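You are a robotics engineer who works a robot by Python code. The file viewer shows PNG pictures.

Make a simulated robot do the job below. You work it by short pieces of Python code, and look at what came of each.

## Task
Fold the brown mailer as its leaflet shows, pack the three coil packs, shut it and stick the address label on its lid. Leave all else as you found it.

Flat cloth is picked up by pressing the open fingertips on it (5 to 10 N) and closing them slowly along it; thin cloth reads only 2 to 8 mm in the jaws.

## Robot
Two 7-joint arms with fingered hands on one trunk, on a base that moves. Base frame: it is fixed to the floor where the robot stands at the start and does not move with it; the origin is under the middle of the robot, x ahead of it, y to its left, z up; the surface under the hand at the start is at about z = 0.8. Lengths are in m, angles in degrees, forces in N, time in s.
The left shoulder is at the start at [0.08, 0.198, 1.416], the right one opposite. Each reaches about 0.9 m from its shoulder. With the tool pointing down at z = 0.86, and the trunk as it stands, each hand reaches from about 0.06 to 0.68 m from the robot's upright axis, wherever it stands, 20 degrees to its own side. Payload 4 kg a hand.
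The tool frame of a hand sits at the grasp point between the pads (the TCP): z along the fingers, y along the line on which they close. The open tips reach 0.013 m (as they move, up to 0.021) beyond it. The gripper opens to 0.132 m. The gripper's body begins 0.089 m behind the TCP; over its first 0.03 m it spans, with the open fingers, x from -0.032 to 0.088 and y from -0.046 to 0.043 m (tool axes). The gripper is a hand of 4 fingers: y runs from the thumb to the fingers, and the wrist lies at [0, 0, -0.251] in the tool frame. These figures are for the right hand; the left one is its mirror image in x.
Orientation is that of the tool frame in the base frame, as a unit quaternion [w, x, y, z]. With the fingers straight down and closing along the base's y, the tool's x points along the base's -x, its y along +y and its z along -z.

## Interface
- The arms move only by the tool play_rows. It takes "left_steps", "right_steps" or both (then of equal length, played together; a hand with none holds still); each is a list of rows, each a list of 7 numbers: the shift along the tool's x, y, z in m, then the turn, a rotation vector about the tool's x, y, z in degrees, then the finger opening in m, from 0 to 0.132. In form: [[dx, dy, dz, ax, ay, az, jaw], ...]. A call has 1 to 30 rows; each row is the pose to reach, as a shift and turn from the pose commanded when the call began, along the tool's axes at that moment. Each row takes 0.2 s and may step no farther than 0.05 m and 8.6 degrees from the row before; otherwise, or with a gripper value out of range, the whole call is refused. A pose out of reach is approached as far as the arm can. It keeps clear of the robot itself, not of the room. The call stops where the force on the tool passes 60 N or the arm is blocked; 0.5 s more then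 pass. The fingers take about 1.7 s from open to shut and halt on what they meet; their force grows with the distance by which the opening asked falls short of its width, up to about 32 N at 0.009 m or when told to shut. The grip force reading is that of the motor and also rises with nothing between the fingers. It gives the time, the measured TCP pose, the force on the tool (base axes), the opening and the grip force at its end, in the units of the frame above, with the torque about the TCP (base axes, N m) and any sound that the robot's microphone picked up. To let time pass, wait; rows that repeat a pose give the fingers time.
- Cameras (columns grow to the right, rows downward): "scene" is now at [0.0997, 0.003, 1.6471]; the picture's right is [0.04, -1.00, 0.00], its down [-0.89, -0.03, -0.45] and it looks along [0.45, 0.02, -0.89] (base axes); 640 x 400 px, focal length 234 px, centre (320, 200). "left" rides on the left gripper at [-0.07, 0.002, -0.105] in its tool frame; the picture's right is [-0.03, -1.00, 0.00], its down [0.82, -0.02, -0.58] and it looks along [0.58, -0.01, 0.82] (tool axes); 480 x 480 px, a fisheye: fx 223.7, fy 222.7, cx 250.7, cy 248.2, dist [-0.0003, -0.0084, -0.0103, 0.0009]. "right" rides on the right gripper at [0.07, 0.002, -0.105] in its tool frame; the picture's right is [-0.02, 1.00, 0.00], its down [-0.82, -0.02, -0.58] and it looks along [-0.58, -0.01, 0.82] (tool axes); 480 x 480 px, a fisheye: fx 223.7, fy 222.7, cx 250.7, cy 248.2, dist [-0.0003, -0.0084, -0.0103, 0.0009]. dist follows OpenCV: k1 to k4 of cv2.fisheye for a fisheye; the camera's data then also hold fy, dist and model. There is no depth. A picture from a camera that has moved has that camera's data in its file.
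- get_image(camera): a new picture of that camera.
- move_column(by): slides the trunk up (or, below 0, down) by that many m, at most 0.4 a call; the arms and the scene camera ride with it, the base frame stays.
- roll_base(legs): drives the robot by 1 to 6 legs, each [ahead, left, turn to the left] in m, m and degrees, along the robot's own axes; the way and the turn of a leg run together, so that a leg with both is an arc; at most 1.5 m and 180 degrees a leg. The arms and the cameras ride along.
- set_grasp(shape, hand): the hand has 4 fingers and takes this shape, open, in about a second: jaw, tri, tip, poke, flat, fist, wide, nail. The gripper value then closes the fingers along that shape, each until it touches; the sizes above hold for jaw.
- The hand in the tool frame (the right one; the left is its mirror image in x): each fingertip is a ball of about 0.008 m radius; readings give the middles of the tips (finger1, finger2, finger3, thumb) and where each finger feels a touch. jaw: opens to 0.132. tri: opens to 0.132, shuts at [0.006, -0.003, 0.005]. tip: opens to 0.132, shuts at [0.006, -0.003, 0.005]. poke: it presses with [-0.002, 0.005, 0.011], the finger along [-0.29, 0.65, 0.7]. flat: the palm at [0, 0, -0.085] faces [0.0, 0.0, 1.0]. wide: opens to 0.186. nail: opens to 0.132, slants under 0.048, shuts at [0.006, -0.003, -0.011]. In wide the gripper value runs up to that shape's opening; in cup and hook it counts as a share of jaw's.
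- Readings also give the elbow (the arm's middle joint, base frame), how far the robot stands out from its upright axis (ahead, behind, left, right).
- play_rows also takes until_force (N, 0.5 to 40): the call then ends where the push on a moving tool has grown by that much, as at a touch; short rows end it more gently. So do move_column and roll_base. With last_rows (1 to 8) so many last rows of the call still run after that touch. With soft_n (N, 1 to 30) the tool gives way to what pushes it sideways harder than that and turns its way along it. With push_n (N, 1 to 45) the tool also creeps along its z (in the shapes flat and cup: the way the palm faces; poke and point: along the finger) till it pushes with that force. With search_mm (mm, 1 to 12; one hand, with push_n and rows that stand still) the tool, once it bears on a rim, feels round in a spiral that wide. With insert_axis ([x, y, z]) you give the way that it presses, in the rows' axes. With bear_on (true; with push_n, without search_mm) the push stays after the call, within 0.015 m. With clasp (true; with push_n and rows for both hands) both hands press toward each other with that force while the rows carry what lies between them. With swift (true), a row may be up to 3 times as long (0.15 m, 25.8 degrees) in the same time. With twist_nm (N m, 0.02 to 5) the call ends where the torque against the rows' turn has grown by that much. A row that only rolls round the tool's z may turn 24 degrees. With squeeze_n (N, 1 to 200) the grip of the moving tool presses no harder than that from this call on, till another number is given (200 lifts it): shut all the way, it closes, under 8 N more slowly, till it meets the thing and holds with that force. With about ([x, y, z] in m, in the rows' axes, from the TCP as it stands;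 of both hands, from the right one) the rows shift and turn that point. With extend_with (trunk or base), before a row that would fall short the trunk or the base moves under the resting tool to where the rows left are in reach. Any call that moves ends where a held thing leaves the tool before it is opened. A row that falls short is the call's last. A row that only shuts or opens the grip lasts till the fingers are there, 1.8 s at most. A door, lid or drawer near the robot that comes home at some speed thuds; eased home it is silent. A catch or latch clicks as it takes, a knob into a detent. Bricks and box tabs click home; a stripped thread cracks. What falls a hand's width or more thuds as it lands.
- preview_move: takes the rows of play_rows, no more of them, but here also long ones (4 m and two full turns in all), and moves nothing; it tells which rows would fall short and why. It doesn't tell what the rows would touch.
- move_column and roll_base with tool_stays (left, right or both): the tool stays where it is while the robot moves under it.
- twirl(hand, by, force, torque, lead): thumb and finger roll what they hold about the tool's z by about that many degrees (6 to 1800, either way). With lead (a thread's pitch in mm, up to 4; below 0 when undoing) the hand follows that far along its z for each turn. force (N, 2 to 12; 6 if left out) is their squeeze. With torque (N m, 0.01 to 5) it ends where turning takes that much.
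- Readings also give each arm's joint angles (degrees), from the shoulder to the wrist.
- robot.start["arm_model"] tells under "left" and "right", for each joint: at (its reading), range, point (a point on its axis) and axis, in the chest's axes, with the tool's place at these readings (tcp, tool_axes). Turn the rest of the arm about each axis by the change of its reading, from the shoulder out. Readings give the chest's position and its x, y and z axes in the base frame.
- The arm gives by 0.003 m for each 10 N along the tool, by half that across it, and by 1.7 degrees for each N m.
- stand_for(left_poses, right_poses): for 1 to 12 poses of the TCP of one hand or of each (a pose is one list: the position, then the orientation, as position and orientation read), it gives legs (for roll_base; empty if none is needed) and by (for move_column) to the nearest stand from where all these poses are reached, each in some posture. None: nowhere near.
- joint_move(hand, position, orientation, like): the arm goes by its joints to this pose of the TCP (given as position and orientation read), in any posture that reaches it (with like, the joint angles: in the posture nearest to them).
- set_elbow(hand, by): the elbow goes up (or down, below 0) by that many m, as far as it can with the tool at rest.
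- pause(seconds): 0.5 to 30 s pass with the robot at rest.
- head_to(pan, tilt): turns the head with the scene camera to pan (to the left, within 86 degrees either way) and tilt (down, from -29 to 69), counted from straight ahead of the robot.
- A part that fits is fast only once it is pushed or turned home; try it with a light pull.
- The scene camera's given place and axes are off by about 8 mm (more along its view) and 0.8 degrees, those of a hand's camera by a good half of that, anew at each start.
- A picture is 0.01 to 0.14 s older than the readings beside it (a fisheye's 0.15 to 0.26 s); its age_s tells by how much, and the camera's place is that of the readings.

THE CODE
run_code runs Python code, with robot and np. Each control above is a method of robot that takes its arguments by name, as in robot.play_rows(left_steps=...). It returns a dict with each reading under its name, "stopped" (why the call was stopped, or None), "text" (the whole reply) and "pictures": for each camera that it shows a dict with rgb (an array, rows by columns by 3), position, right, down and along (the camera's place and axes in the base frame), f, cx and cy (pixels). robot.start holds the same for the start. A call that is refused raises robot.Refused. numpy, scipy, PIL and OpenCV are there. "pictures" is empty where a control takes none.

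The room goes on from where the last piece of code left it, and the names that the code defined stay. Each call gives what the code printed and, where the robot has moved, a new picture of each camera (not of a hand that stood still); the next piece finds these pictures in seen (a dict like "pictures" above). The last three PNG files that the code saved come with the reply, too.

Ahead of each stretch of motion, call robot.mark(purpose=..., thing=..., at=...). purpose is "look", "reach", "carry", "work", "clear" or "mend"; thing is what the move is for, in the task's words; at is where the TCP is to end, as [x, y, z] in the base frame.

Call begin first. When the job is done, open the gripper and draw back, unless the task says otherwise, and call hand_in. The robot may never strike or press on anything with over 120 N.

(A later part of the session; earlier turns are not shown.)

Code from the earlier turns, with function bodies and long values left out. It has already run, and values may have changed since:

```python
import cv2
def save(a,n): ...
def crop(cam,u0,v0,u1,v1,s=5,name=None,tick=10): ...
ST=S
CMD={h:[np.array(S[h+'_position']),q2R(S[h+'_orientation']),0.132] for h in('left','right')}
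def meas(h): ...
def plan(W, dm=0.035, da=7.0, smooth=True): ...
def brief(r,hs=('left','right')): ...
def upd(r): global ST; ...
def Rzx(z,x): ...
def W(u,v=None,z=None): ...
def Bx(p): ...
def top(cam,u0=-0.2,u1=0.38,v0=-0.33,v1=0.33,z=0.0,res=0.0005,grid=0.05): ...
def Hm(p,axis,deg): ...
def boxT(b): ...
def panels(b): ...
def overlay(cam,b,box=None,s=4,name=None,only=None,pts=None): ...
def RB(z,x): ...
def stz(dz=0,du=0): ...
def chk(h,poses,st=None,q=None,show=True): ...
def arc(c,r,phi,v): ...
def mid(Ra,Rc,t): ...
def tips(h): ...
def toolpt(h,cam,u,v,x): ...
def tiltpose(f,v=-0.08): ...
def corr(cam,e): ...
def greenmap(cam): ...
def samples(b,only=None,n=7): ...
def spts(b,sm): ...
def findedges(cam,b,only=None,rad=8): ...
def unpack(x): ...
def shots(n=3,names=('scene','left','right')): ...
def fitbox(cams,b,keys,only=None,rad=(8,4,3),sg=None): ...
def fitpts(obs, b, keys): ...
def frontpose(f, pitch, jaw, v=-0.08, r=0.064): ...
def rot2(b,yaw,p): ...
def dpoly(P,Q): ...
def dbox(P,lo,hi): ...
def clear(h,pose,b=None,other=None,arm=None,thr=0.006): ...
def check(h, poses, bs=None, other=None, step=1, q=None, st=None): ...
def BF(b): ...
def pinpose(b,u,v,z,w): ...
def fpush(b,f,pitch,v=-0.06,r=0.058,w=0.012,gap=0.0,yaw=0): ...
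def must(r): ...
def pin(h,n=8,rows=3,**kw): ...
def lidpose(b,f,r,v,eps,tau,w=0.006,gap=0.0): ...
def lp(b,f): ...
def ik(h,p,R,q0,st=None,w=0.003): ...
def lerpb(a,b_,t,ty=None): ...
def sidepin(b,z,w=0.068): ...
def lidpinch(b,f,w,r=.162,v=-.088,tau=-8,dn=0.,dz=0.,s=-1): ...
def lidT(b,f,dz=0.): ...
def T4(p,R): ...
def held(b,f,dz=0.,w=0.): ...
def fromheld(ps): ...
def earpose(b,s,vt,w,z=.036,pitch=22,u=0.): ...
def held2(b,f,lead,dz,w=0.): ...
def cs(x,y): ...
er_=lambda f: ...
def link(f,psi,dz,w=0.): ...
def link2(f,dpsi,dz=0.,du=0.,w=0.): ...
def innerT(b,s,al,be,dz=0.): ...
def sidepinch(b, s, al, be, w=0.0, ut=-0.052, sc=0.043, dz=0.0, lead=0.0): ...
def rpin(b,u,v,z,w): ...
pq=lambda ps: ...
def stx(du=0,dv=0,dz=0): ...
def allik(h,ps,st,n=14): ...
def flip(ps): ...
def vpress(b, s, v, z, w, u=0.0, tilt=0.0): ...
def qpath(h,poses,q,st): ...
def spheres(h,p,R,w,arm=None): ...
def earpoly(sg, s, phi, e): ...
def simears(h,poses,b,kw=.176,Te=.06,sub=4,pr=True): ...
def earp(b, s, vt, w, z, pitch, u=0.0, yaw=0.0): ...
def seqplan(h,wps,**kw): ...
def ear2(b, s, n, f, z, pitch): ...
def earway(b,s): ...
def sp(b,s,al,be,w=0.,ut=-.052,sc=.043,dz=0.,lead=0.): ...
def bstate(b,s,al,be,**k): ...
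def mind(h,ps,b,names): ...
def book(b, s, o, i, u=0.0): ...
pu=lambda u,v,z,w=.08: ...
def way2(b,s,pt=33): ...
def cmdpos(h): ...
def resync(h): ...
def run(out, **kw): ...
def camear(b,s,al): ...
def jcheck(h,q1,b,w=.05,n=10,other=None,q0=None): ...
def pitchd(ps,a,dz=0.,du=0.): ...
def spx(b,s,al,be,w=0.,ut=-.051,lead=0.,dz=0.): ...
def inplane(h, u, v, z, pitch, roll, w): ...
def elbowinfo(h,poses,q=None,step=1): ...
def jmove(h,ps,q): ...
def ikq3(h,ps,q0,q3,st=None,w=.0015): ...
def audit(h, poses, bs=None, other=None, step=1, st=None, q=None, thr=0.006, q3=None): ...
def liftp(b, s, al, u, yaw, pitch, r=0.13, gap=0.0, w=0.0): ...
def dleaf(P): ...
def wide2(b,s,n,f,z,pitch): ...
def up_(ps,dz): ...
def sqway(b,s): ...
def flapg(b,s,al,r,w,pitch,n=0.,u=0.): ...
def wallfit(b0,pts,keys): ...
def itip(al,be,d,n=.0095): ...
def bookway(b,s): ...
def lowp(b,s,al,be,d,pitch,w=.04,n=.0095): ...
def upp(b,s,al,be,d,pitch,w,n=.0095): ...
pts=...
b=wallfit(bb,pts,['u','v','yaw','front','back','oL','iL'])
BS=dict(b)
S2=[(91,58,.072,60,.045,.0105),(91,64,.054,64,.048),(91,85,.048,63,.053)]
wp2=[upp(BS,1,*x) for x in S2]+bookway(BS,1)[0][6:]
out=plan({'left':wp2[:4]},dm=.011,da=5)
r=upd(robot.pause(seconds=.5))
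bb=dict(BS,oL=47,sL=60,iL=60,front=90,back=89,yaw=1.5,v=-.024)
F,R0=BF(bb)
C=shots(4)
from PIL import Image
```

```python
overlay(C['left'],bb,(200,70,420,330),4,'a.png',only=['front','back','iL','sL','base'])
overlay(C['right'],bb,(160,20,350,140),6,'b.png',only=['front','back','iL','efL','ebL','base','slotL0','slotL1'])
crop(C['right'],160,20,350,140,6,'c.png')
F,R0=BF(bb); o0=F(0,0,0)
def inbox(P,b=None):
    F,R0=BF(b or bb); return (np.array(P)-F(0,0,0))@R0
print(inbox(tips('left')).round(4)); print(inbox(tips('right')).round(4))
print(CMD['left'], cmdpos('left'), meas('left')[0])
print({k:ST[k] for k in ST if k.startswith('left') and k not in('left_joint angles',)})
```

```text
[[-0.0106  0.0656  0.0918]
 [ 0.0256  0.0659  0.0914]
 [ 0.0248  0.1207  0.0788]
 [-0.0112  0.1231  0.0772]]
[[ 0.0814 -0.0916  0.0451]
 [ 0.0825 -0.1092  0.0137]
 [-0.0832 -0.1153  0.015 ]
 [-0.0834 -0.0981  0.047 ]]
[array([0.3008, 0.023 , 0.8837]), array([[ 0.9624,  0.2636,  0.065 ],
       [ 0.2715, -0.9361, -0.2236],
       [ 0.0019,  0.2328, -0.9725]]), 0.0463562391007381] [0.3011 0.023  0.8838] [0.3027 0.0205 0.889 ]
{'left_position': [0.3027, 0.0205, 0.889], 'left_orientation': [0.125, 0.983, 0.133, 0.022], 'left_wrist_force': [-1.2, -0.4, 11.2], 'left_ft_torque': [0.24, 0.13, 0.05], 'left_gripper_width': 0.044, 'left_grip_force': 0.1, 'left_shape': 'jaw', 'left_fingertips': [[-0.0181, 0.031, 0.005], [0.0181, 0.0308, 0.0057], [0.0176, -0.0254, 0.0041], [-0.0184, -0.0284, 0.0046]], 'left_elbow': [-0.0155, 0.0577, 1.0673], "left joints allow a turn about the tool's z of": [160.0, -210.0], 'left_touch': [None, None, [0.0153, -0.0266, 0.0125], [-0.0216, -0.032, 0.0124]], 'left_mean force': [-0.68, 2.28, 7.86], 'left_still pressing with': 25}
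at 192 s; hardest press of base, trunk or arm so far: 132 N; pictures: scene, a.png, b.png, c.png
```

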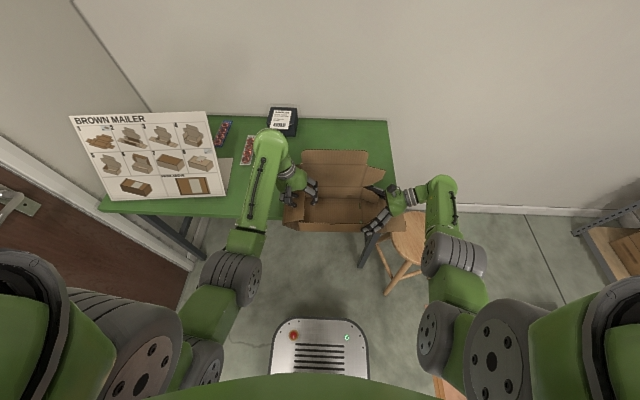

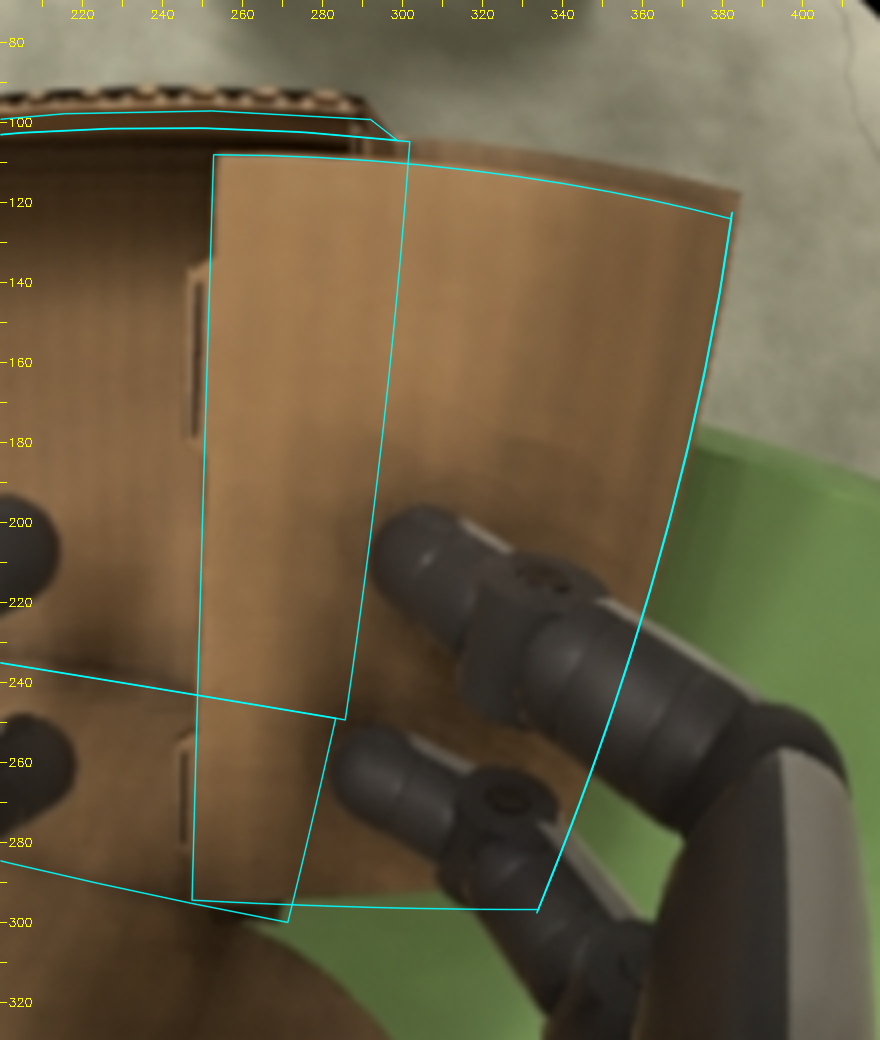

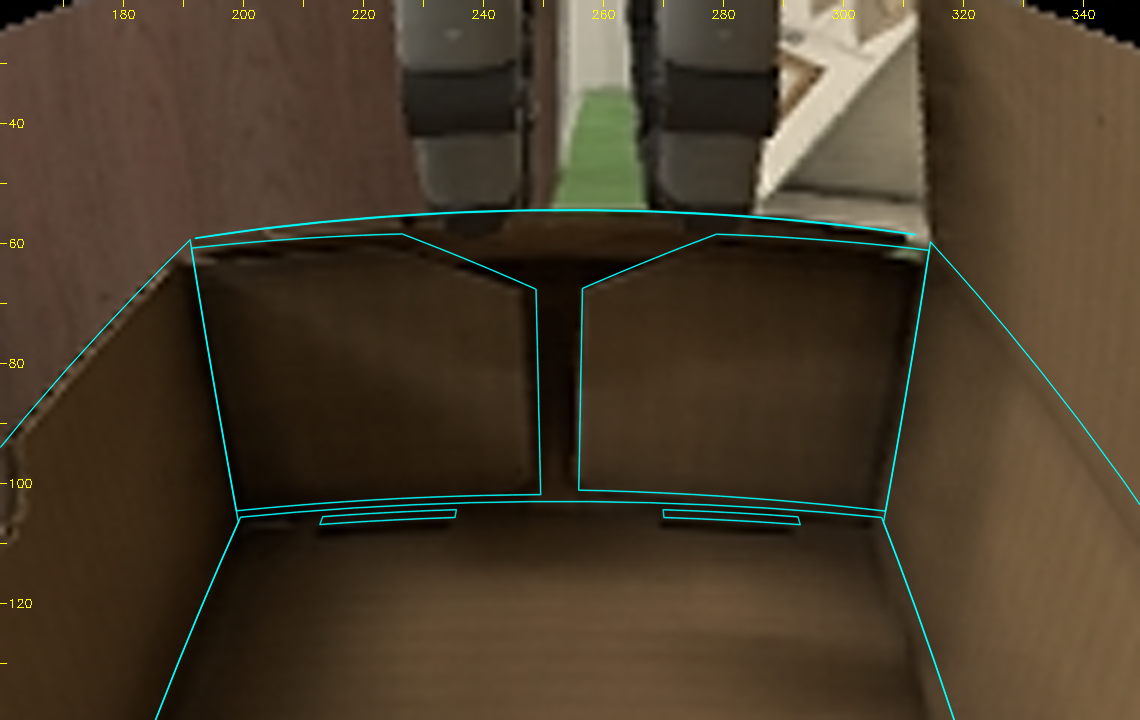

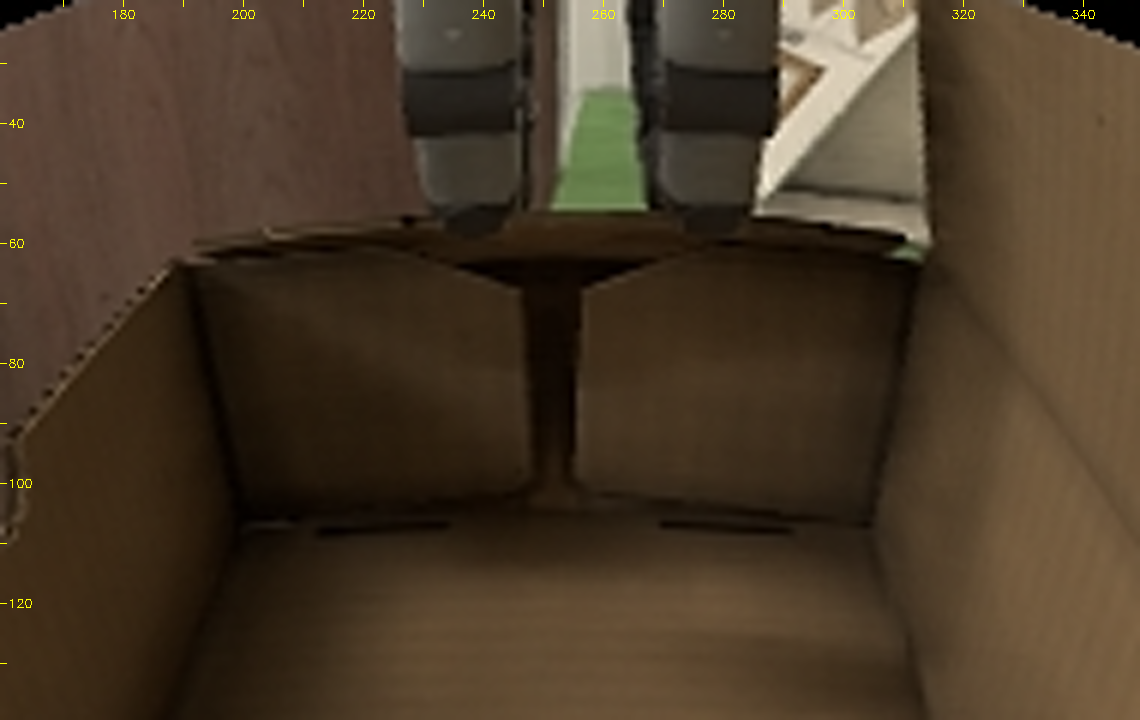

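```python
resync('left')
p,R,w=CMD['left']; print(inbox([p+R@[0,-(w/2+.008),.005],p+R@[0,(w/2+.008),.005]]).round(4))
uu=0.006
def bk(o,i,s=1,b=None,u=None): return book(b or bb,s,o,i,uu if u is None else u)
def pol(o,dist,pitch): a=np.radians(pitch); return np.array(o)+dist*np.array([-np.sin(a),np.cos(a)])
o1=(.1235,.0750)
Wp=[bk(o1,pol(o1,.045,68)),bk(o1,pol(o1,.026,66)),bk((.1235,.0765),(.0985,.0800)),bk((.128,.085),(.098,.0792))]
out=plan({'left':Wp},dm=.012,da=6)
print(len(out['left']))
for p,R,w in out['left']: print(inbox([p+R@[0,-(w/2+.008),.005],p+R@[0,(w/2+.008),.005]]).round(4).tolist(),round(w,3))
audit('left',out['left'],bb,other=tuple(CMD['right']),step=2,thr=.004)
```

```text
[[0.0062 0.1288 0.071 ]
 [0.0066 0.0685 0.0867]]
9
[[0.0061, 0.1245, 0.0745], [0.0061, 0.0777, 0.0915]] 0.034
[[0.006, 0.1243, 0.075], [0.006, 0.0921, 0.0887]] 0.019
[[0.006, 0.1237, 0.075], [0.006, 0.0997, 0.0845]] 0.01
[[0.006, 0.1236, 0.0753], [0.006, 0.099, 0.0824]] 0.01
[[0.006, 0.1234, 0.076], [0.006, 0.0985, 0.0807]] 0.009
[[0.006, 0.1242, 0.0771], [0.006, 0.0983, 0.0795]] 0.01
[[0.006, 0.1255, 0.079], [0.006, 0.098, 0.0789]] 0.012
[[0.006, 0.1268, 0.0817], [0.006, 0.0979, 0.0789]] 0.013
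[[0.006, 0.128, 0.085], [0.006, 0.098, 0.0792]] 0.015
0 l [-0.09   0.079  0.088]  [  -5  -12   70   46   65 -126  -35] ['iL/tip -5']
1 l [-0.09   0.086  0.086]  [  -2  -12   70   45   68 -126  -37] ['iL/tip -4']
2 l [-0.09   0.09   0.084]  [  -2  -12   70   45   67 -126  -37] ['iL/tip -4']
3 l [-0.09   0.089  0.084]  [  -5  -11   70   46   62 -127  -34] ['iL/tip -4']
4 l [-0.09   0.088  0.083]  [  -9  -10   70   45   57 -129  -31] ['iL/tip -5']
5 l [-0.09   0.088  0.083]  [ -12   -9   70   44   53 -130  -28] ['iL/tip -6']
6 l [-0.09   0.088  0.084]  [ -14   -7   70   42   48 -132  -26] ['iL/tip -6']
7 l [-0.09   0.088  0.085]  [ -17   -6   70   39   44 -133  -23] ['iL/tip -7']
8 l [-0.09   0.088  0.087]  [ -20   -4   70   36   40 -135  -21] ['iL/tip -6']
lowest q2 -12
at 192 s; hardest press of base, trunk or arm so far: 132 N; pictures: scene
```

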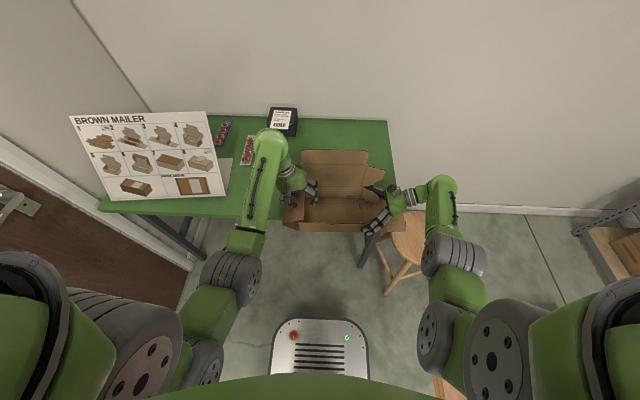

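```python
def fromi(i,dist,pitch): a=np.radians(pitch); return np.array(i)-dist*np.array([-np.sin(a),np.cos(a)])
o1=(.126,.0742); D=.028
Wp=[bk(o1,pol(o1,.052,70)),bk(o1,pol(o1,.040,67)),bk(o1,pol(o1,D,67)),bk((.125,.0755),pol((.125,.0755),D,74)),bk((.124,.077),pol((.124,.077),D,82))]
i1=(.096,.0795)
Wp+=[bk(fromi(i1,D,90),i1),bk(fromi(i1,D,98),i1)]
robot.mark(purpose='work',thing='left side wall of the mailer',at=[float(x) for x in Wp[-1][0]])
r=run({'left':Wp},until_force=15)
print(inbox(tips('left')).round(4),ST['left_touch'])
C=shots(2)
overlay(C['left'],bb,(170,70,420,330),4,'a.png',only=['front','back','iL','sL','base'])
overlay(C['right'],bb,(160,20,350,140),5,'b.png',only=['iL'])
```

```text
t 194.0 stopped: None
  left p [0.2984 0.0324 0.8884] err [0.1 0.4 2. ] 0.3 F [-1.7, 3.7, 5.4] T [0.03, -0.03, -0.03] w 0.0113 g 0.1 q [ -19.   -2.   60.   50.   48. -143.  -16.]
  * left_touch [[-0.0194, 0.012, 0.0097], [0.0185, 0.0119, 0.0102], None, None]
  * right_touch [[0.0158, 0.0532, -0.0514], None, None, [0.0191, -0.0542, -0.0446]]
  * left joints allow a turn about the tool's z of [170.0, -200.0]
  * hardest press of base, trunk or arm so far 132 N
  * stops so far 4
[[-0.0122  0.1019  0.0845]
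 [ 0.0244  0.1012  0.0841]
 [ 0.0247  0.1233  0.0858]
 [-0.0112  0.1237  0.0847]] [[-0.0194, 0.012, 0.0097], [0.0185, 0.0119, 0.0102], None, None]
at 194 s; hardest press of base, trunk or arm so far: 132 N; pictures: scene, left, a.png, b.png
```

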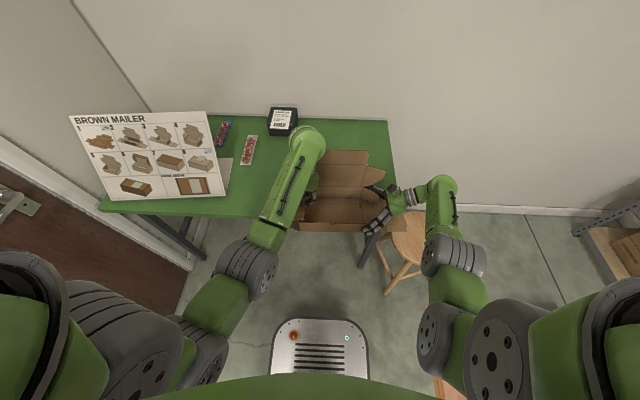

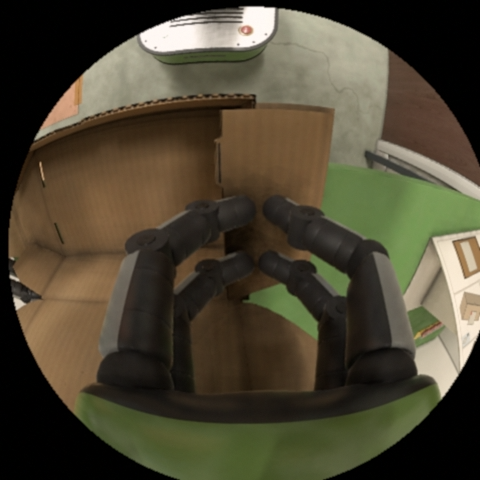

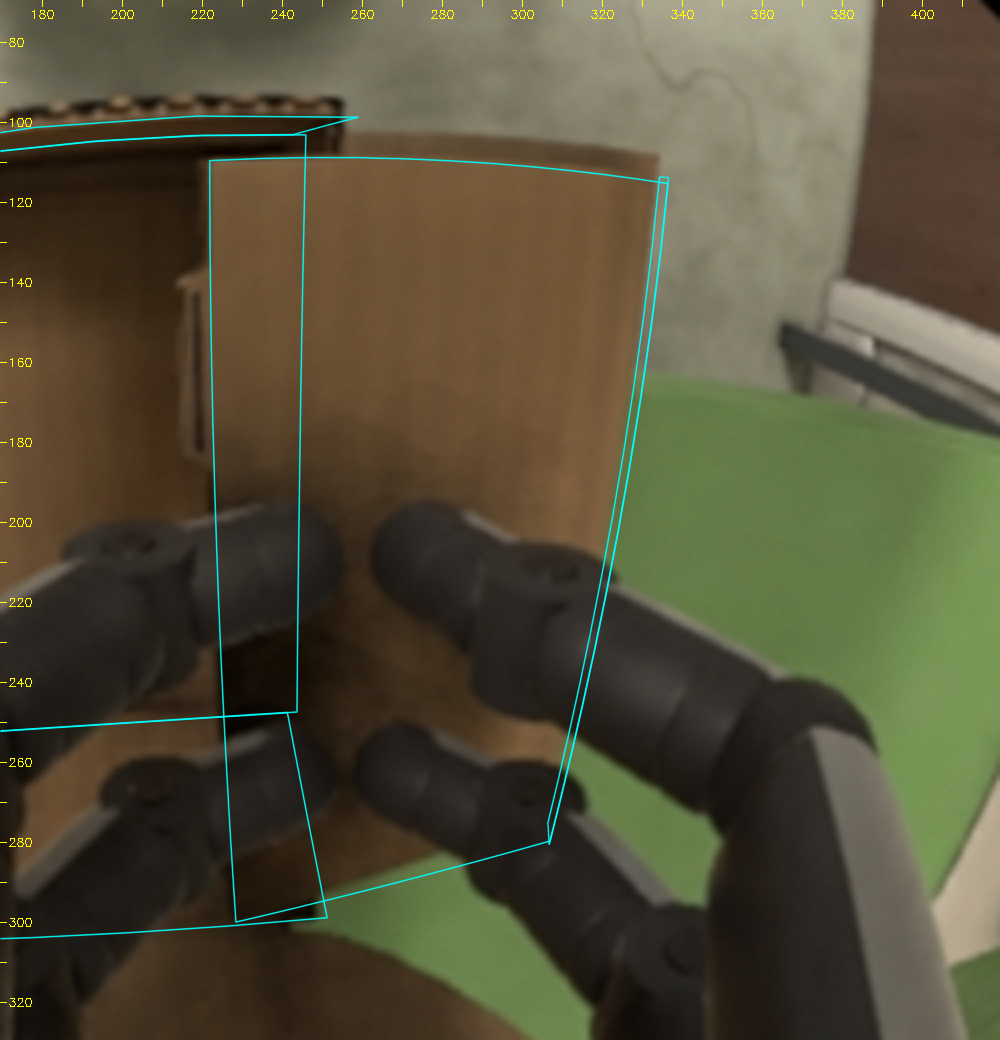

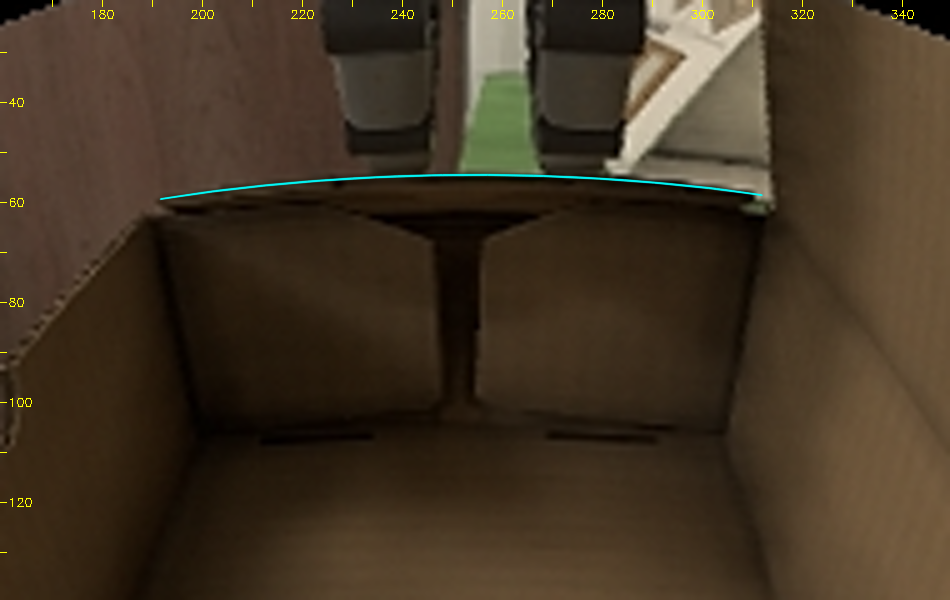

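```python
def otip(al,r,gap=0.): a=np.radians(al); n=.0095+gap; return np.array([.1115+r*np.cos(a)+n*np.sin(a),.002+r*np.sin(a)-n*np.cos(a)])
print(itip(47,120,.060,.006))
L=[((47,120),None),((53,120),(.170,.083)),((62,119),(.163,.062)),((74,121),otip(74,.050,.006)),((85,126),otip(85,.048,.001))]
Wp=[];bs=[]
for (al,be),o in L[1:]:
    i=itip(al,be,.060,.006); Wp.append(bk(o,i)); bs.append(bstate(bb,1,al,be)); print(al,be,i.round(4),np.round(o,4),round(Wp[-1][2],3))
out=plan({'left':Wp},dm=.012,da=6)
for p,R,w in out['left']: print(inbox([p+R@[0,-(w/2+.008),.005],p+R@[0,(w/2+.008),.005]]).round(4).tolist(),round(w,3))
audit('left',Wp,bs,other=tuple(CMD['right']),step=1,thr=.006)
```

```text
[0.1018 0.0811]
53 120 [0.0936 0.0796] [0.17  0.083] 0.061
62 119 [0.0818 0.0769] [0.163 0.062] 0.067
74 121 [0.0671 0.067 ] [0.1402 0.0458] 0.06
85 126 [0.0574 0.0522] [0.1261 0.0489] 0.053
[[0.006, 0.1454, 0.0838], [0.006, 0.0997, 0.079]] 0.03
[[0.006, 0.162, 0.0836], [0.006, 0.0983, 0.0792]] 0.048
[[0.006, 0.1701, 0.0814], [0.006, 0.0927, 0.0804]] 0.061
[[0.006, 0.1674, 0.0719], [0.006, 0.0876, 0.0792]] 0.064
[[0.006, 0.1619, 0.0609], [0.006, 0.0812, 0.0763]] 0.066
[[0.006, 0.1495, 0.0515], [0.006, 0.0731, 0.0703]] 0.063
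[[0.006, 0.1384, 0.0459], [0.006, 0.0656, 0.065]] 0.059
[[0.006, 0.1316, 0.0466], [0.006, 0.0604, 0.0575]] 0.056
[[0.006, 0.1261, 0.0489], [0.006, 0.0574, 0.0522]] 0.053
0 l [-0.09   0.108  0.086]  [ -13   -8   70   43   47 -134  -26] ['iL/tip -4']
1 l [-0.09   0.099  0.074]  [  -7  -11   70   45   56 -127  -34] ['iL/tip -4']
2 l [-0.09   0.081  0.061]  [  -6  -12   70   42   58 -121  -38] ['oL/tip 6', 'iL/tip -4']
3 l [-0.089  0.068  0.056]  [ -15   -8   70   37   45 -122  -31] ['oL/tip 1', 'iL/tip -4']
lowest q2 -12
at 194 s; hardest press of base, trunk or arm so far: 132 N; pictures: none, as the robot has not moved
```

```python
def tipway(K,s=1,b=None,u=None):
    # K: [(outer,inner,rows)], first entry is the start
    out=[]
    for (o0_,i0_,_),(o1_,i1_,n) in zip(K[:-1],K[1:]):
        for k in range(1,n+1):
            t=k/n; out.append(bk(np.array(o0_)*(1-t)+np.array(o1_)*t,np.array(i0_)*(1-t)+np.array(i1_)*t,s,b,u))
    return out
def cmdtips(h,b=None):
    p,R,w=CMD[h]; T=inbox([p+R@[0,-(w/2+.008),.005],p+R@[0,(w/2+.008),.005]],b); s=1 if h=='left' else -1
    T=T*[1,s,1]; T=T[np.argsort(-T[:,1])]; return T[0,1:],T[1,1:]
oc,ic=cmdtips('left')
K=[(oc,ic,0),((.170,.083),(.0925,.0795),5),((.163,.062),(.0815,.0765),2),(otip(74,.05,.005),itip(74,121,.060,.006),2),(otip(85,.048,.001),itip(85,126,.060,.006),2)]
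P=tipway(K)
r=run({'left':P},until_force=15)
print(inbox(tips('left')).round(4))
C=shots(2)
b2=bstate(bb,1,85,126)
overlay(C['left'],b2,(120,70,400,330),4,'a.png',only=['front','back','iL','sL','base'])
overlay(C['right'],b2,(160,20,350,140),5,'b.png',only=['iL'])
```

```text
!! stopped in row 7 (left hand): the force on the tool changed by as much as was asked; the commanded pose now lies on the row's line, as far along as the tool got
t 196.0 stopped: stopped in row 7 (left hand): the force on the tool changed by as much as was asked; the commanded pose now lies on the row's line, as far along as the tool got
  left p [0.2948 0.0525 0.8952] err [ 0.6 -2.1  4.3] 0.0 F [-1.7, 0.0, 6.8] T [-0.38, -0.2, 0.02] w 0.074 g 0.1 q [ -12.   -6.   62.   54.   55. -141.  -22.]
  * left_touch [[-0.0139, 0.0554, 0.0137], [0.0155, 0.057, 0.0132], None, None]
  * right_touch [[0.0158, 0.0539, -0.0519], None, None, [0.0177, -0.0557, -0.0455]]
  * left joints allow a turn about the tool's z of [170.0, -210.0]
  * hardest press of base, trunk or arm so far 132 N
  * stops so far 4
  * stopped in row 7 (left hand) the force on the tool changed by as much as was asked; the commanded pose now lies on the row's line, as far along as the tool got
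[[-0.0096  0.0777  0.0903]
 [ 0.026   0.0756  0.0919]
 [ 0.0265  0.1708  0.0895]
 [-0.0104  0.1709  0.0895]]
at 197 s; hardest press of base, trunk or arm so far: 132 N; pictures: scene, left, a.png, b.png
```

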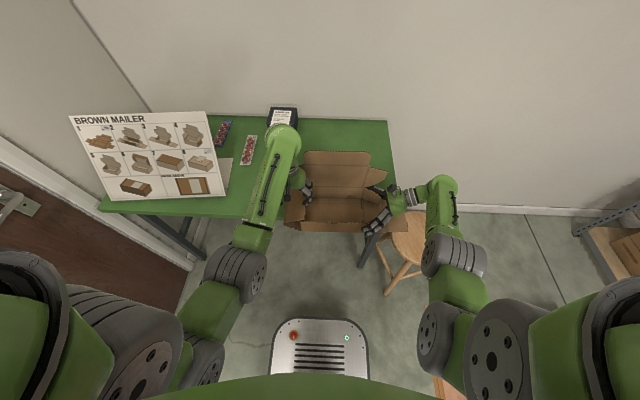

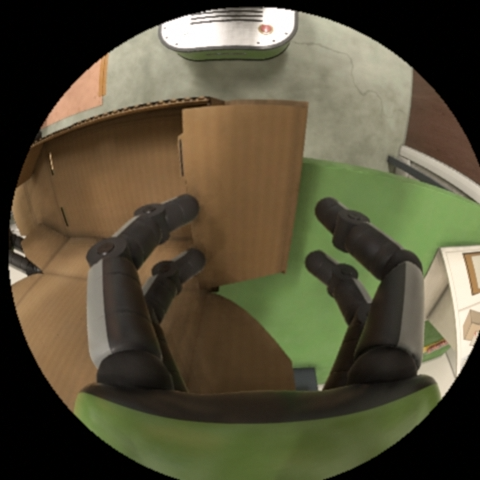

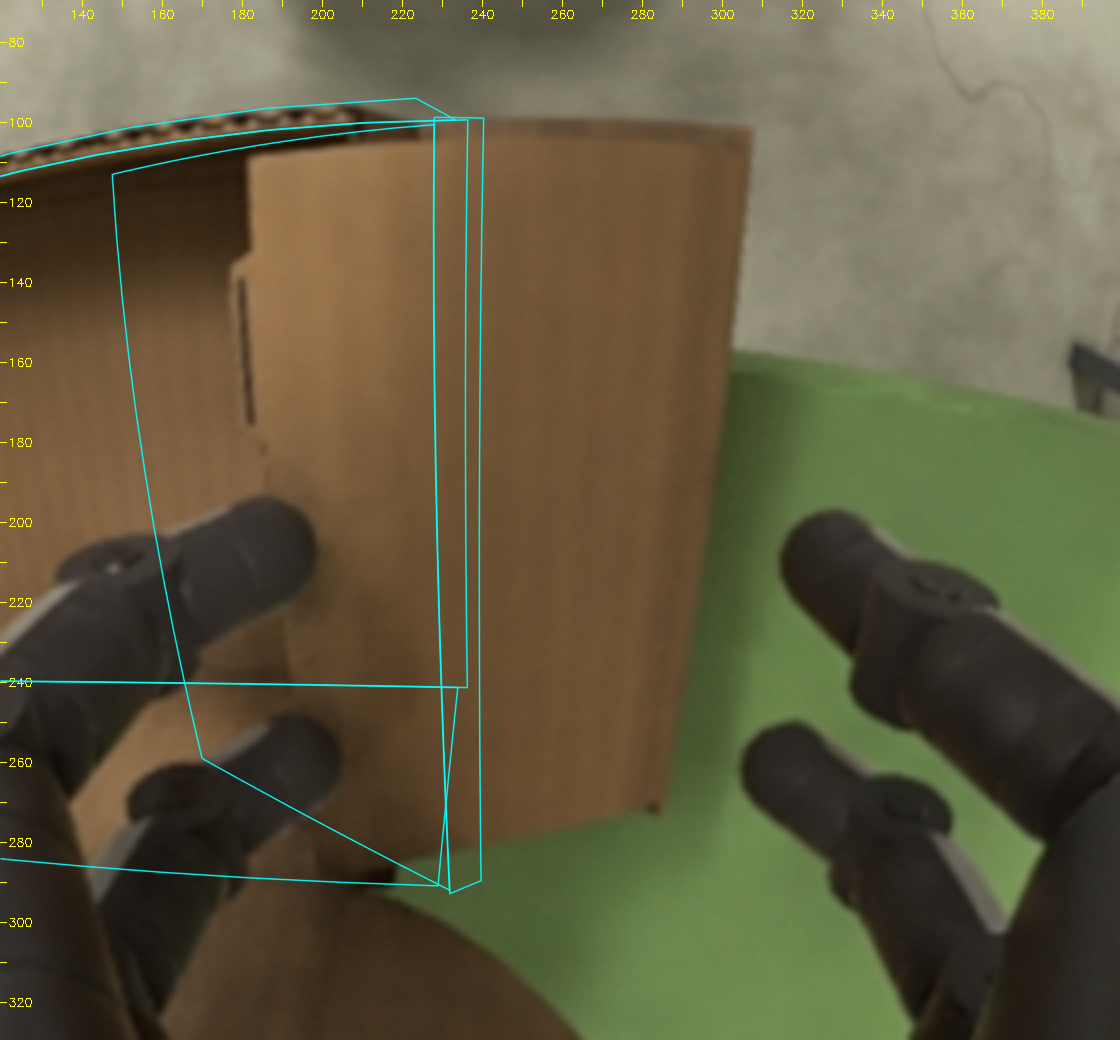

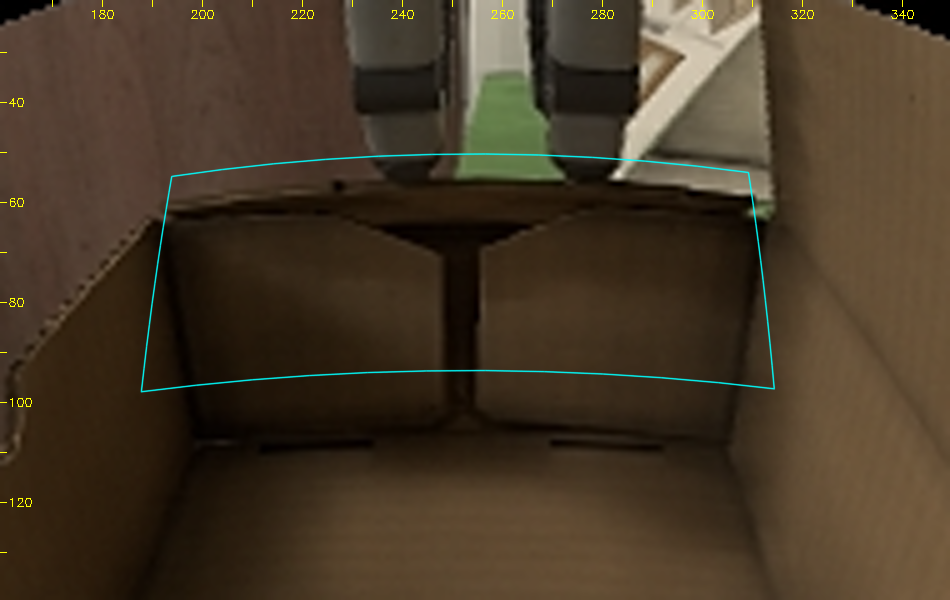

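```python
p,R=meas('left'); print(ST['left_fingertips'],ST['left_touch'])
for t,c in zip(ST['left_fingertips'],ST['left_touch']):
    if c: print(inbox(p+R@t).round(4), inbox(p+R@c).round(4))
crop(C['left'],150,80,340,310,5,'a.png')
crop(C['right'],130,30,370,290,4,'b.png')
P=panels(bb); print({k:inbox(P[k]).round(3).tolist() for k in('iL','slotR0','slotR1','slotL0','slotL1','front')})
```

```text
[[-0.0176, 0.0521, 0.0053], [0.018, 0.0543, 0.0042], [0.0186, -0.0409, 0.0055], [-0.0183, -0.0411, 0.005]] [[-0.0139, 0.0554, 0.0137], [0.0155, 0.057, 0.0132], None, None]
[-0.0096  0.0777  0.0903] [-0.0058  0.0744  0.082 ]
[0.026  0.0756 0.0919] [0.0236 0.0728 0.0829]
{'iL': [[-0.066, 0.159, 0.062], [-0.064, 0.091, 0.077], [0.064, 0.091, 0.077], [0.066, 0.159, 0.062]], 'slotR0': [[-0.051, -0.104, 0.002], [-0.022, -0.104, 0.002], [-0.022, -0.108, 0.002], [-0.051, -0.108, 0.002]], 'slotR1': [[0.022, -0.104, 0.002], [0.051, -0.104, 0.002], [0.051, -0.108, 0.002], [0.022, -0.108, 0.002]], 'slotL0': [[-0.051, 0.104, 0.002], [-0.022, 0.104, 0.002], [-0.022, 0.108, 0.002], [-0.051, 0.108, 0.002]], 'slotL1': [[0.022, 0.104, 0.002], [0.051, 0.104, 0.002], [0.051, 0.108, 0.002], [0.022, 0.108, 0.002]], 'front': [[-0.07, -0.109, 0.002], [-0.07, -0.109, 0.073], [-0.07, 0.109, 0.073], [-0.07, 0.109, 0.002]]}
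at 197 s; hardest press of base, trunk or arm so far: 132 N; pictures: a.png, b.png
```

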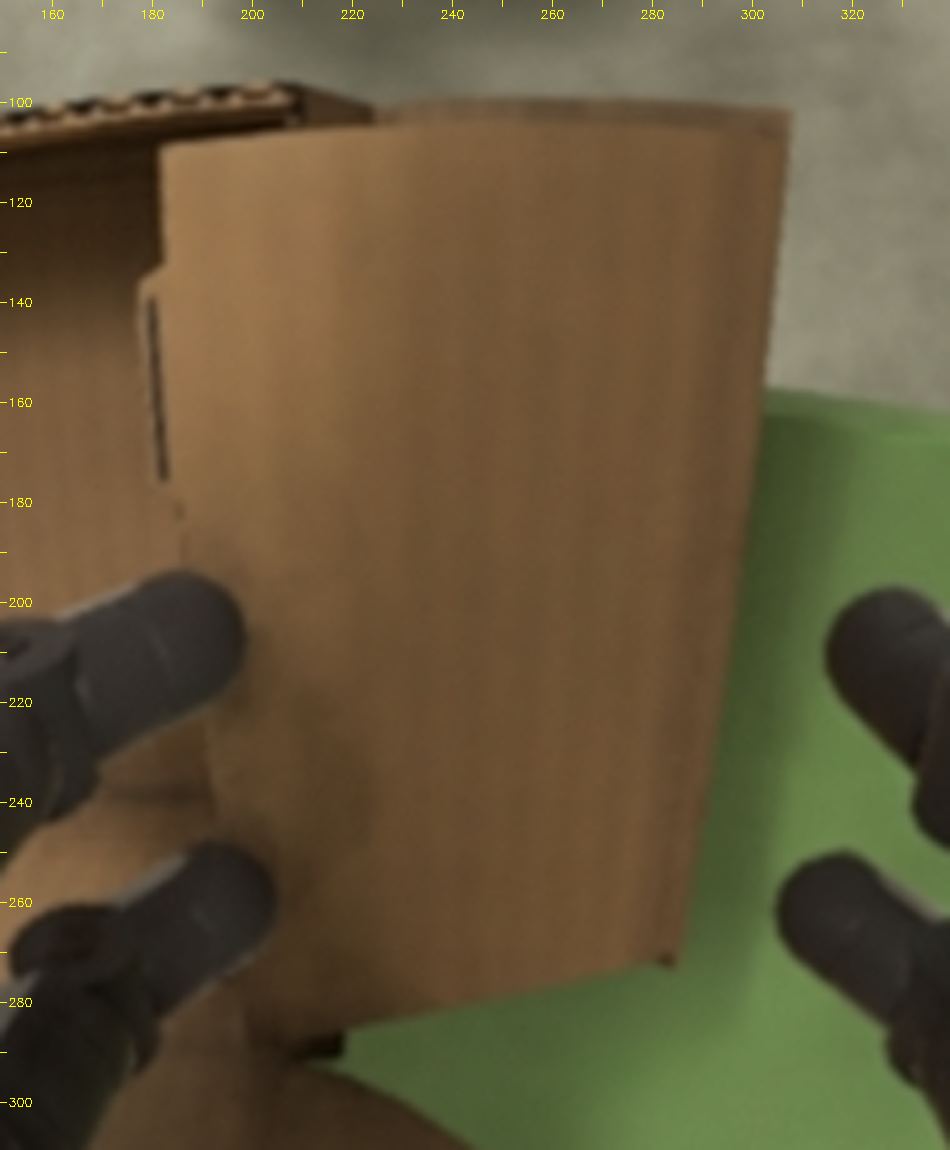

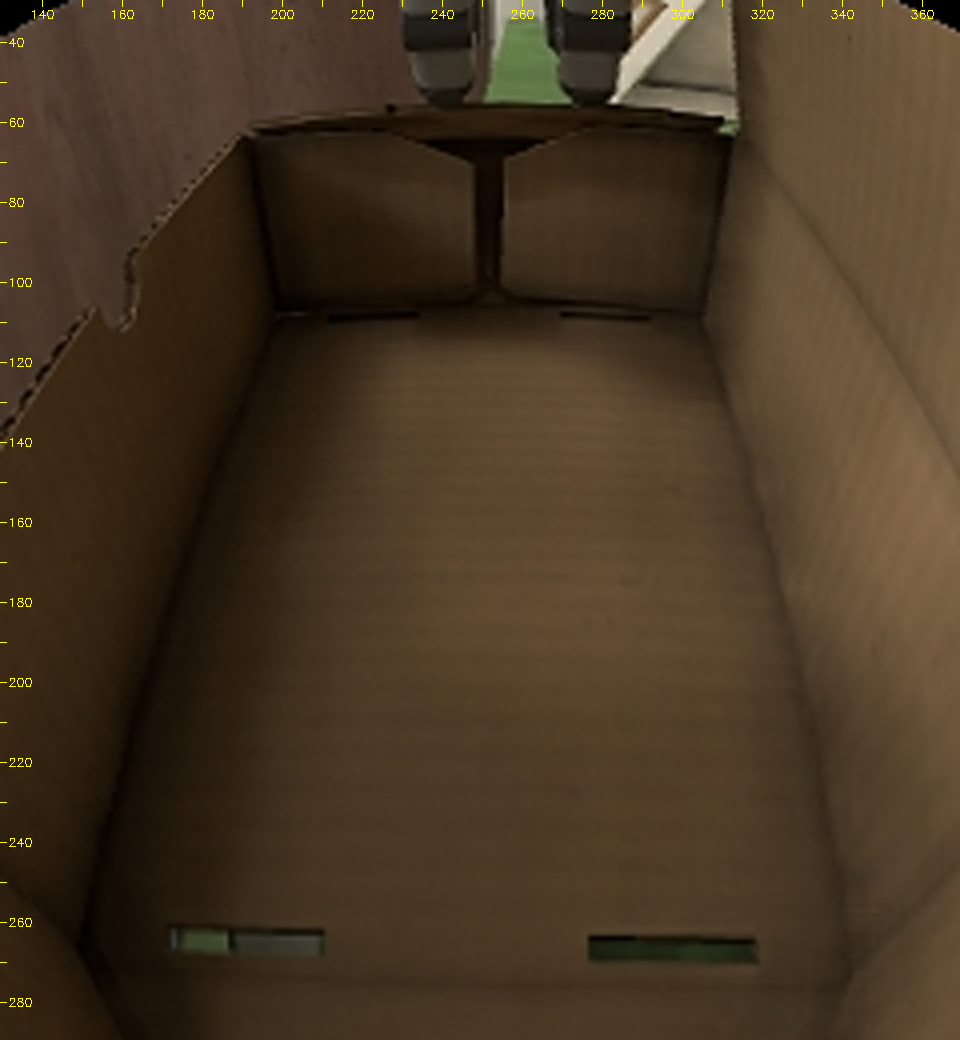

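```python
obs=[('left','iL',0,304,105),('left','iL',1,181.5,108.5),('left','iL',2,200,289),('left','iL',3,282,271),('left','front',2,210,98),('left','oL',1,307.5,102),
('right','slotR0',0,172,261),('right','slotR0',1,210.5,262),('right','slotR0',2,210.5,268),('right','slotR1',0,276.5,263.5),('right','slotR1',1,318.5,264.5),('right','slotR1',2,318.5,270.5),('right','front',2,190.5,64),('right','back',2,313,64)]
b2=wallfit(bb,obs,['u','v','yaw','front','back','oL','sL','iL'])
b3=wallfit(bb,obs[:6],['u','v','yaw','oL','sL','iL'])
overlay(C['left'],b2,(150,80,340,310),5,'a.png',only=['front','back','iL','sL','base','oL'])
print(inbox(tips('left'),b2).round(4)); print(inbox(panels(b2)['iL'],b2).round(4))
```

```text
[-1.2  0.9  0.3 -2.2  0.  -0.2  0.   2.2  1.3 -0.3  1.8 -0.8 -1.9  0.7  0.1  1.  -0.5  0.6  0.6  0.9  1.2  0.4  1.7 -0.1  0.2 -3.8  0.5 -3.5] {'u': -0.094, 'v': -0.0308, 'yaw': 1.0465, 'front': 91.7271, 'back': 90.0075, 'oL': 41.7209, 'sL': 93.6478, 'iL': 25.4755}
[-1.8  1.8  0.2 -0.3  1.  -0.3  0.6  2.2 -0.7 -2.3  0.9 -0.1] {'u': -0.0923, 'v': -0.0314, 'yaw': 1.4269, 'oL': 40.9155, 'sL': 93.1578, 'iL': 27.1928}
[[-0.0091  0.0845  0.0903]
 [ 0.0265  0.0826  0.0919]
 [ 0.0263  0.1778  0.0895]
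 [-0.0106  0.1777  0.0895]]
[[-0.066   0.1606  0.0552]
 [-0.064   0.0945  0.0781]
 [ 0.064   0.0945  0.0781]
 [ 0.066   0.1606  0.0552]]
at 197 s; hardest press of base, trunk or arm so far: 132 N; pictures: a.png
```

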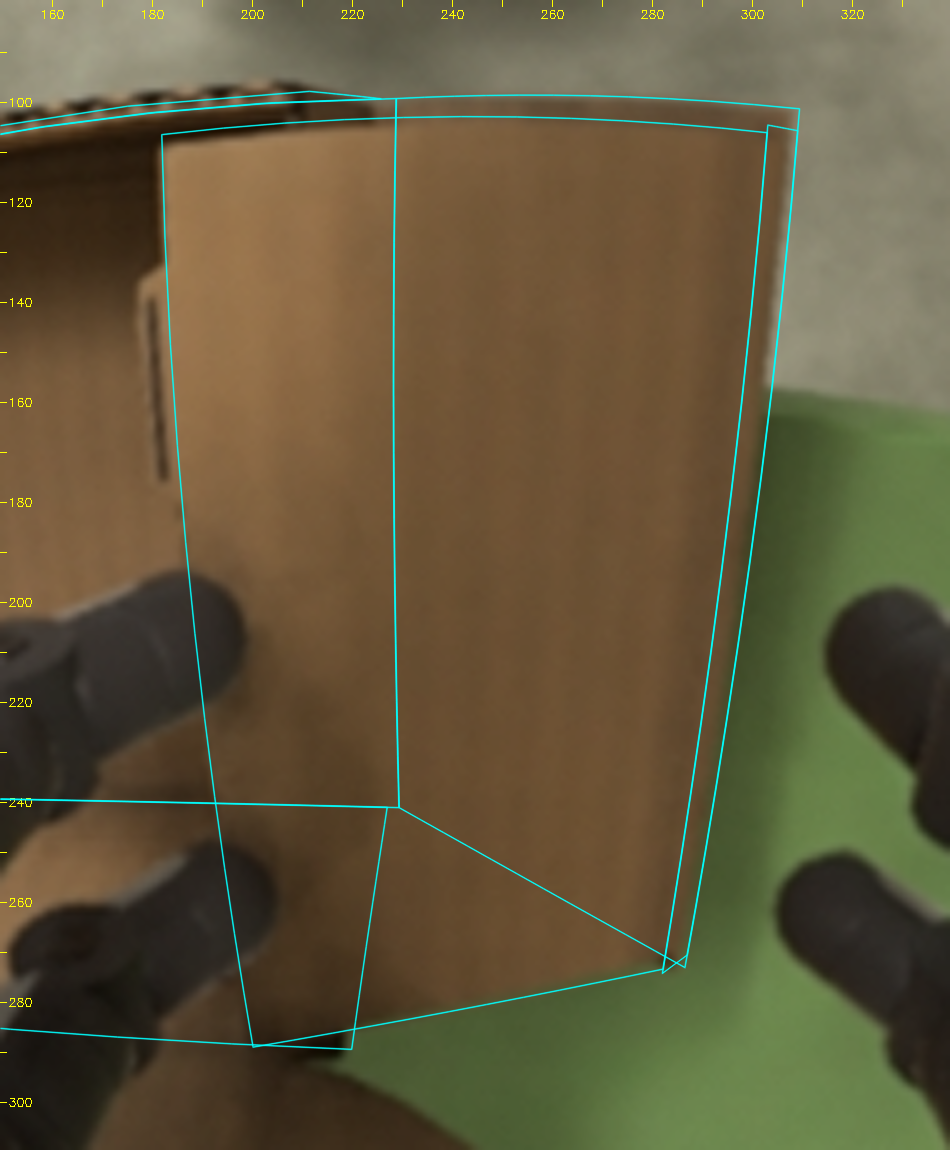

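```python
r=upd(robot.pause(seconds=0.5)); brief(r,['left','right'])
print(inbox(tips('left'),b2).round(4)); print(ST['left_fingertips'])
resync('left'); print(cmdtips('left',b2),CMD['left'][2])
C=shots(2)
overlay(C['left'],b2,(150,80,340,310),5,'a.png',only=['front','back','iL','sL','base','oL'],pts=tips('left'))
```

```text
t 197.6 stopped: None
  left p [0.2962 0.0532 0.8909] err [ 2.  -1.4 -0. ] 0.6 F [-0.4, 0.8, 4.6] T [-0.13, -0.13, 0.08] w 0.0647 g 0.0 q [ -12.   -6.   62.   54.   55. -141.  -22.]
  right p [ 0.3492 -0.1752  0.8302] err [ 0.2 -0.7  0.6] 0.3 F [0.1, -2.3, 1.2] T [0.01, -0.02, 0.06] w 0.1489 g 0.0 q [  19.   11.   44.   17.  100. -125.   18.]
  * left_mean force [1.0, -0.03, 4.2]
  * left_touch [[-0.0142, 0.0399, 0.0136], [0.0164, 0.0391, 0.0143], None, None]
  * right_mean force [-0.14, -1.79, 1.09]
  * right_touch [[0.0155, 0.0532, -0.0515], None, None, [0.019, -0.0537, -0.044]]
  * hardest press of base, trunk or arm so far 132 N
  * stops so far 4
[[-0.007   0.0974  0.0853]
 [ 0.0278  0.0988  0.0857]
 [ 0.0276  0.1782  0.0854]
 [-0.0093  0.178   0.0856]]
[[-0.0171, 0.0395, 0.0056], [0.0177, 0.0385, 0.0055], [0.0186, -0.0409, 0.0055], [-0.0183, -0.0411, 0.005]]
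(array([0.1723, 0.0863]), array([0.1034, 0.0865])) 0.05285911688067925
at 198 s; hardest press of base, trunk or arm so far: 132 N; pictures: scene, a.png
```

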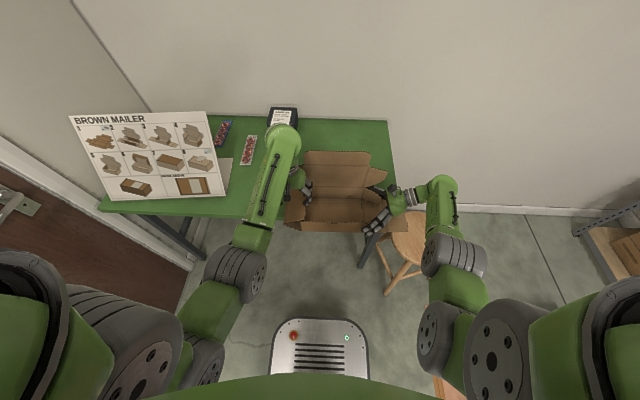

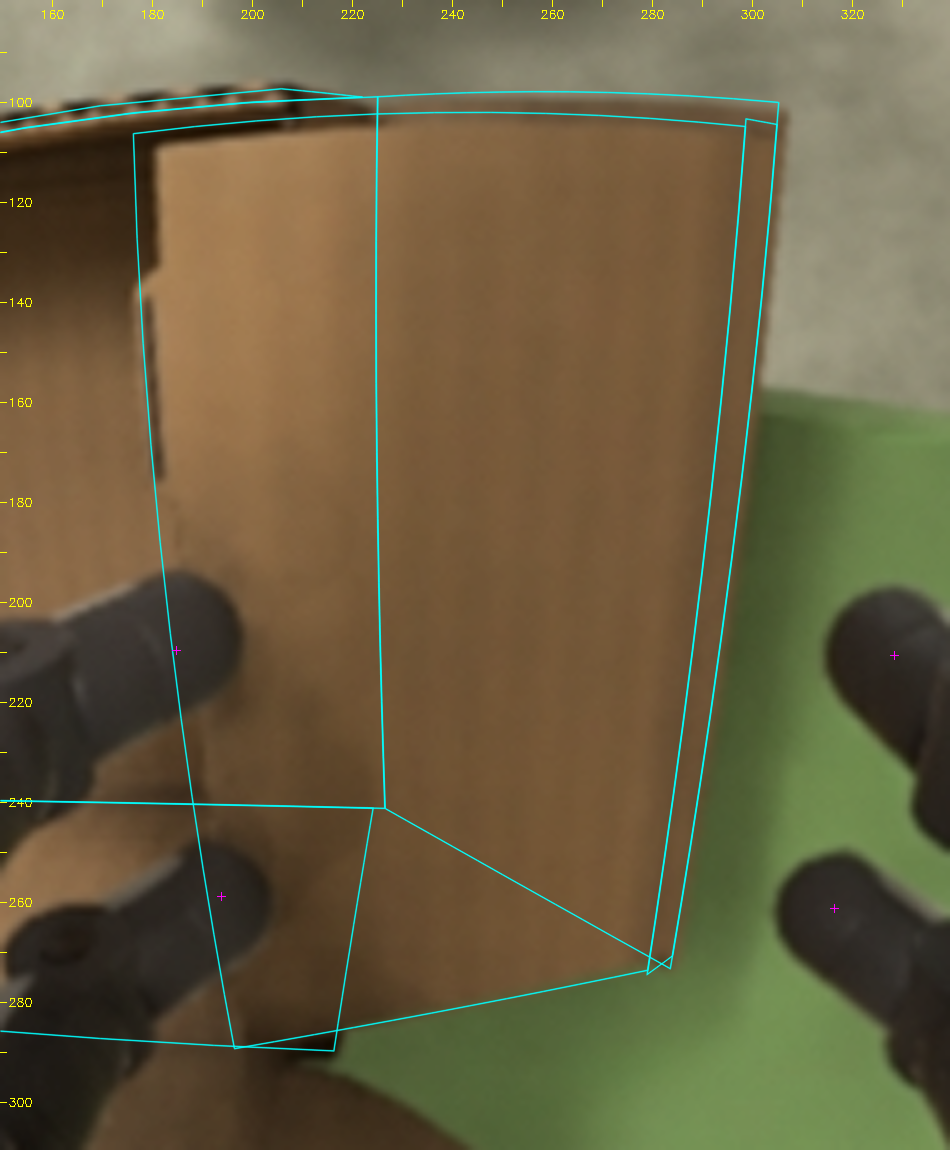

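```python
b2=wallfit(b2,obs,['u','v','yaw','front','back','oL','sL','iL'])
b2=dict(b2,front=89,back=89,yaw=1.2,v=b2['v']+0.000); bb=b2
CMD['left'][2]=0.0647
print(cmdtips('left'), inbox(tips('left')).round(4), inbox(panels(bb)['iL']).round(4))
uu=float(inbox(CMD['left'][0])[0]); print(uu)
oc,ic=cmdtips('left')
P=[]
for k,pit in enumerate([83,76,69,62,55]):
    i=np.array([.0975+.0015*(k+1),.0835-.0003*k]); P.append(bk(fromi(i,[.083,.085,.085,.085,.083][k],pit),i)); print(i.round(4),fromi(i,.085,pit).round(4))
audit('left',P,bb,other=tuple(CMD['right']),step=1,thr=.012)
```

```text
[-1.2  1.4  0.9 -2.1 -0.2 -0.2 -0.5  2.  -2.3 -0.7  0.9 -0.4 -1.8 -0.5 -0.  -0.  -0.6 -0.5  0.3  0.1  0.9 -0.3  1.4 -0.7  0.8 -4.1  0.5 -3.6] {'u': -0.0939, 'v': -0.03, 'yaw': 0.8052, 'front': 91.4424, 'back': 90.6868, 'oL': 39.8773, 'sL': 90.8696, 'iL': 29.7404}
(array([0.1774, 0.0863]), array([0.0967, 0.0865])) [[-0.0068  0.0966  0.0853]
 [ 0.028   0.098   0.0857]
 [ 0.0281  0.1774  0.0854]
 [-0.0088  0.1772  0.0856]] [[-0.066   0.1626  0.0538]
 [-0.064   0.0966  0.0772]
 [ 0.064   0.0966  0.0772]
 [ 0.066   0.1626  0.0538]]
0.00801980115712595
[0.099  0.0835] [0.1834 0.0731]
[0.1005 0.0832] [0.183  0.0626]
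[0.102  0.0829] [0.1814 0.0524]
[0.1035 0.0826] [0.1786 0.0427]
[0.105  0.0823] [0.1746 0.0335]
0 l [-0.089  0.111  0.083]  [  -8  -10   70   45   55 -131  -32] ['ebL/tip 9', 'iL/tip -3']
1 l [-0.089  0.113  0.078]  [  -3  -11   70   45   60 -128  -36] ['ebL/tip 8', 'oL/tip 12', 'sL/tip 12', 'iL/tip -3']
2 l [-0.089  0.114  0.072]  [   0  -12   70   43   65 -125  -41] ['ebL/tip 7', 'oL/tip 5', 'sL/tip 5', 'iL/tip -2']
3 l [-0.089  0.113  0.067]  [   4  -12   70   40   70 -122  -47] ['ebL/tip 6', 'oL/tip 3', 'sL/tip 3', 'iL/tip -2']
4 l [-0.089  0.112  0.063]  [   7  -11   70   35   76 -120  -52] ['efL/tip 12', 'ebL/tip 5', 'oL/tip 5', 'sL/tip 5', 'iL/tip -2']
lowest q2 -12
at 198 s; hardest press of base, trunk or arm so far: 132 N; pictures: none, as the robot has not moved
```

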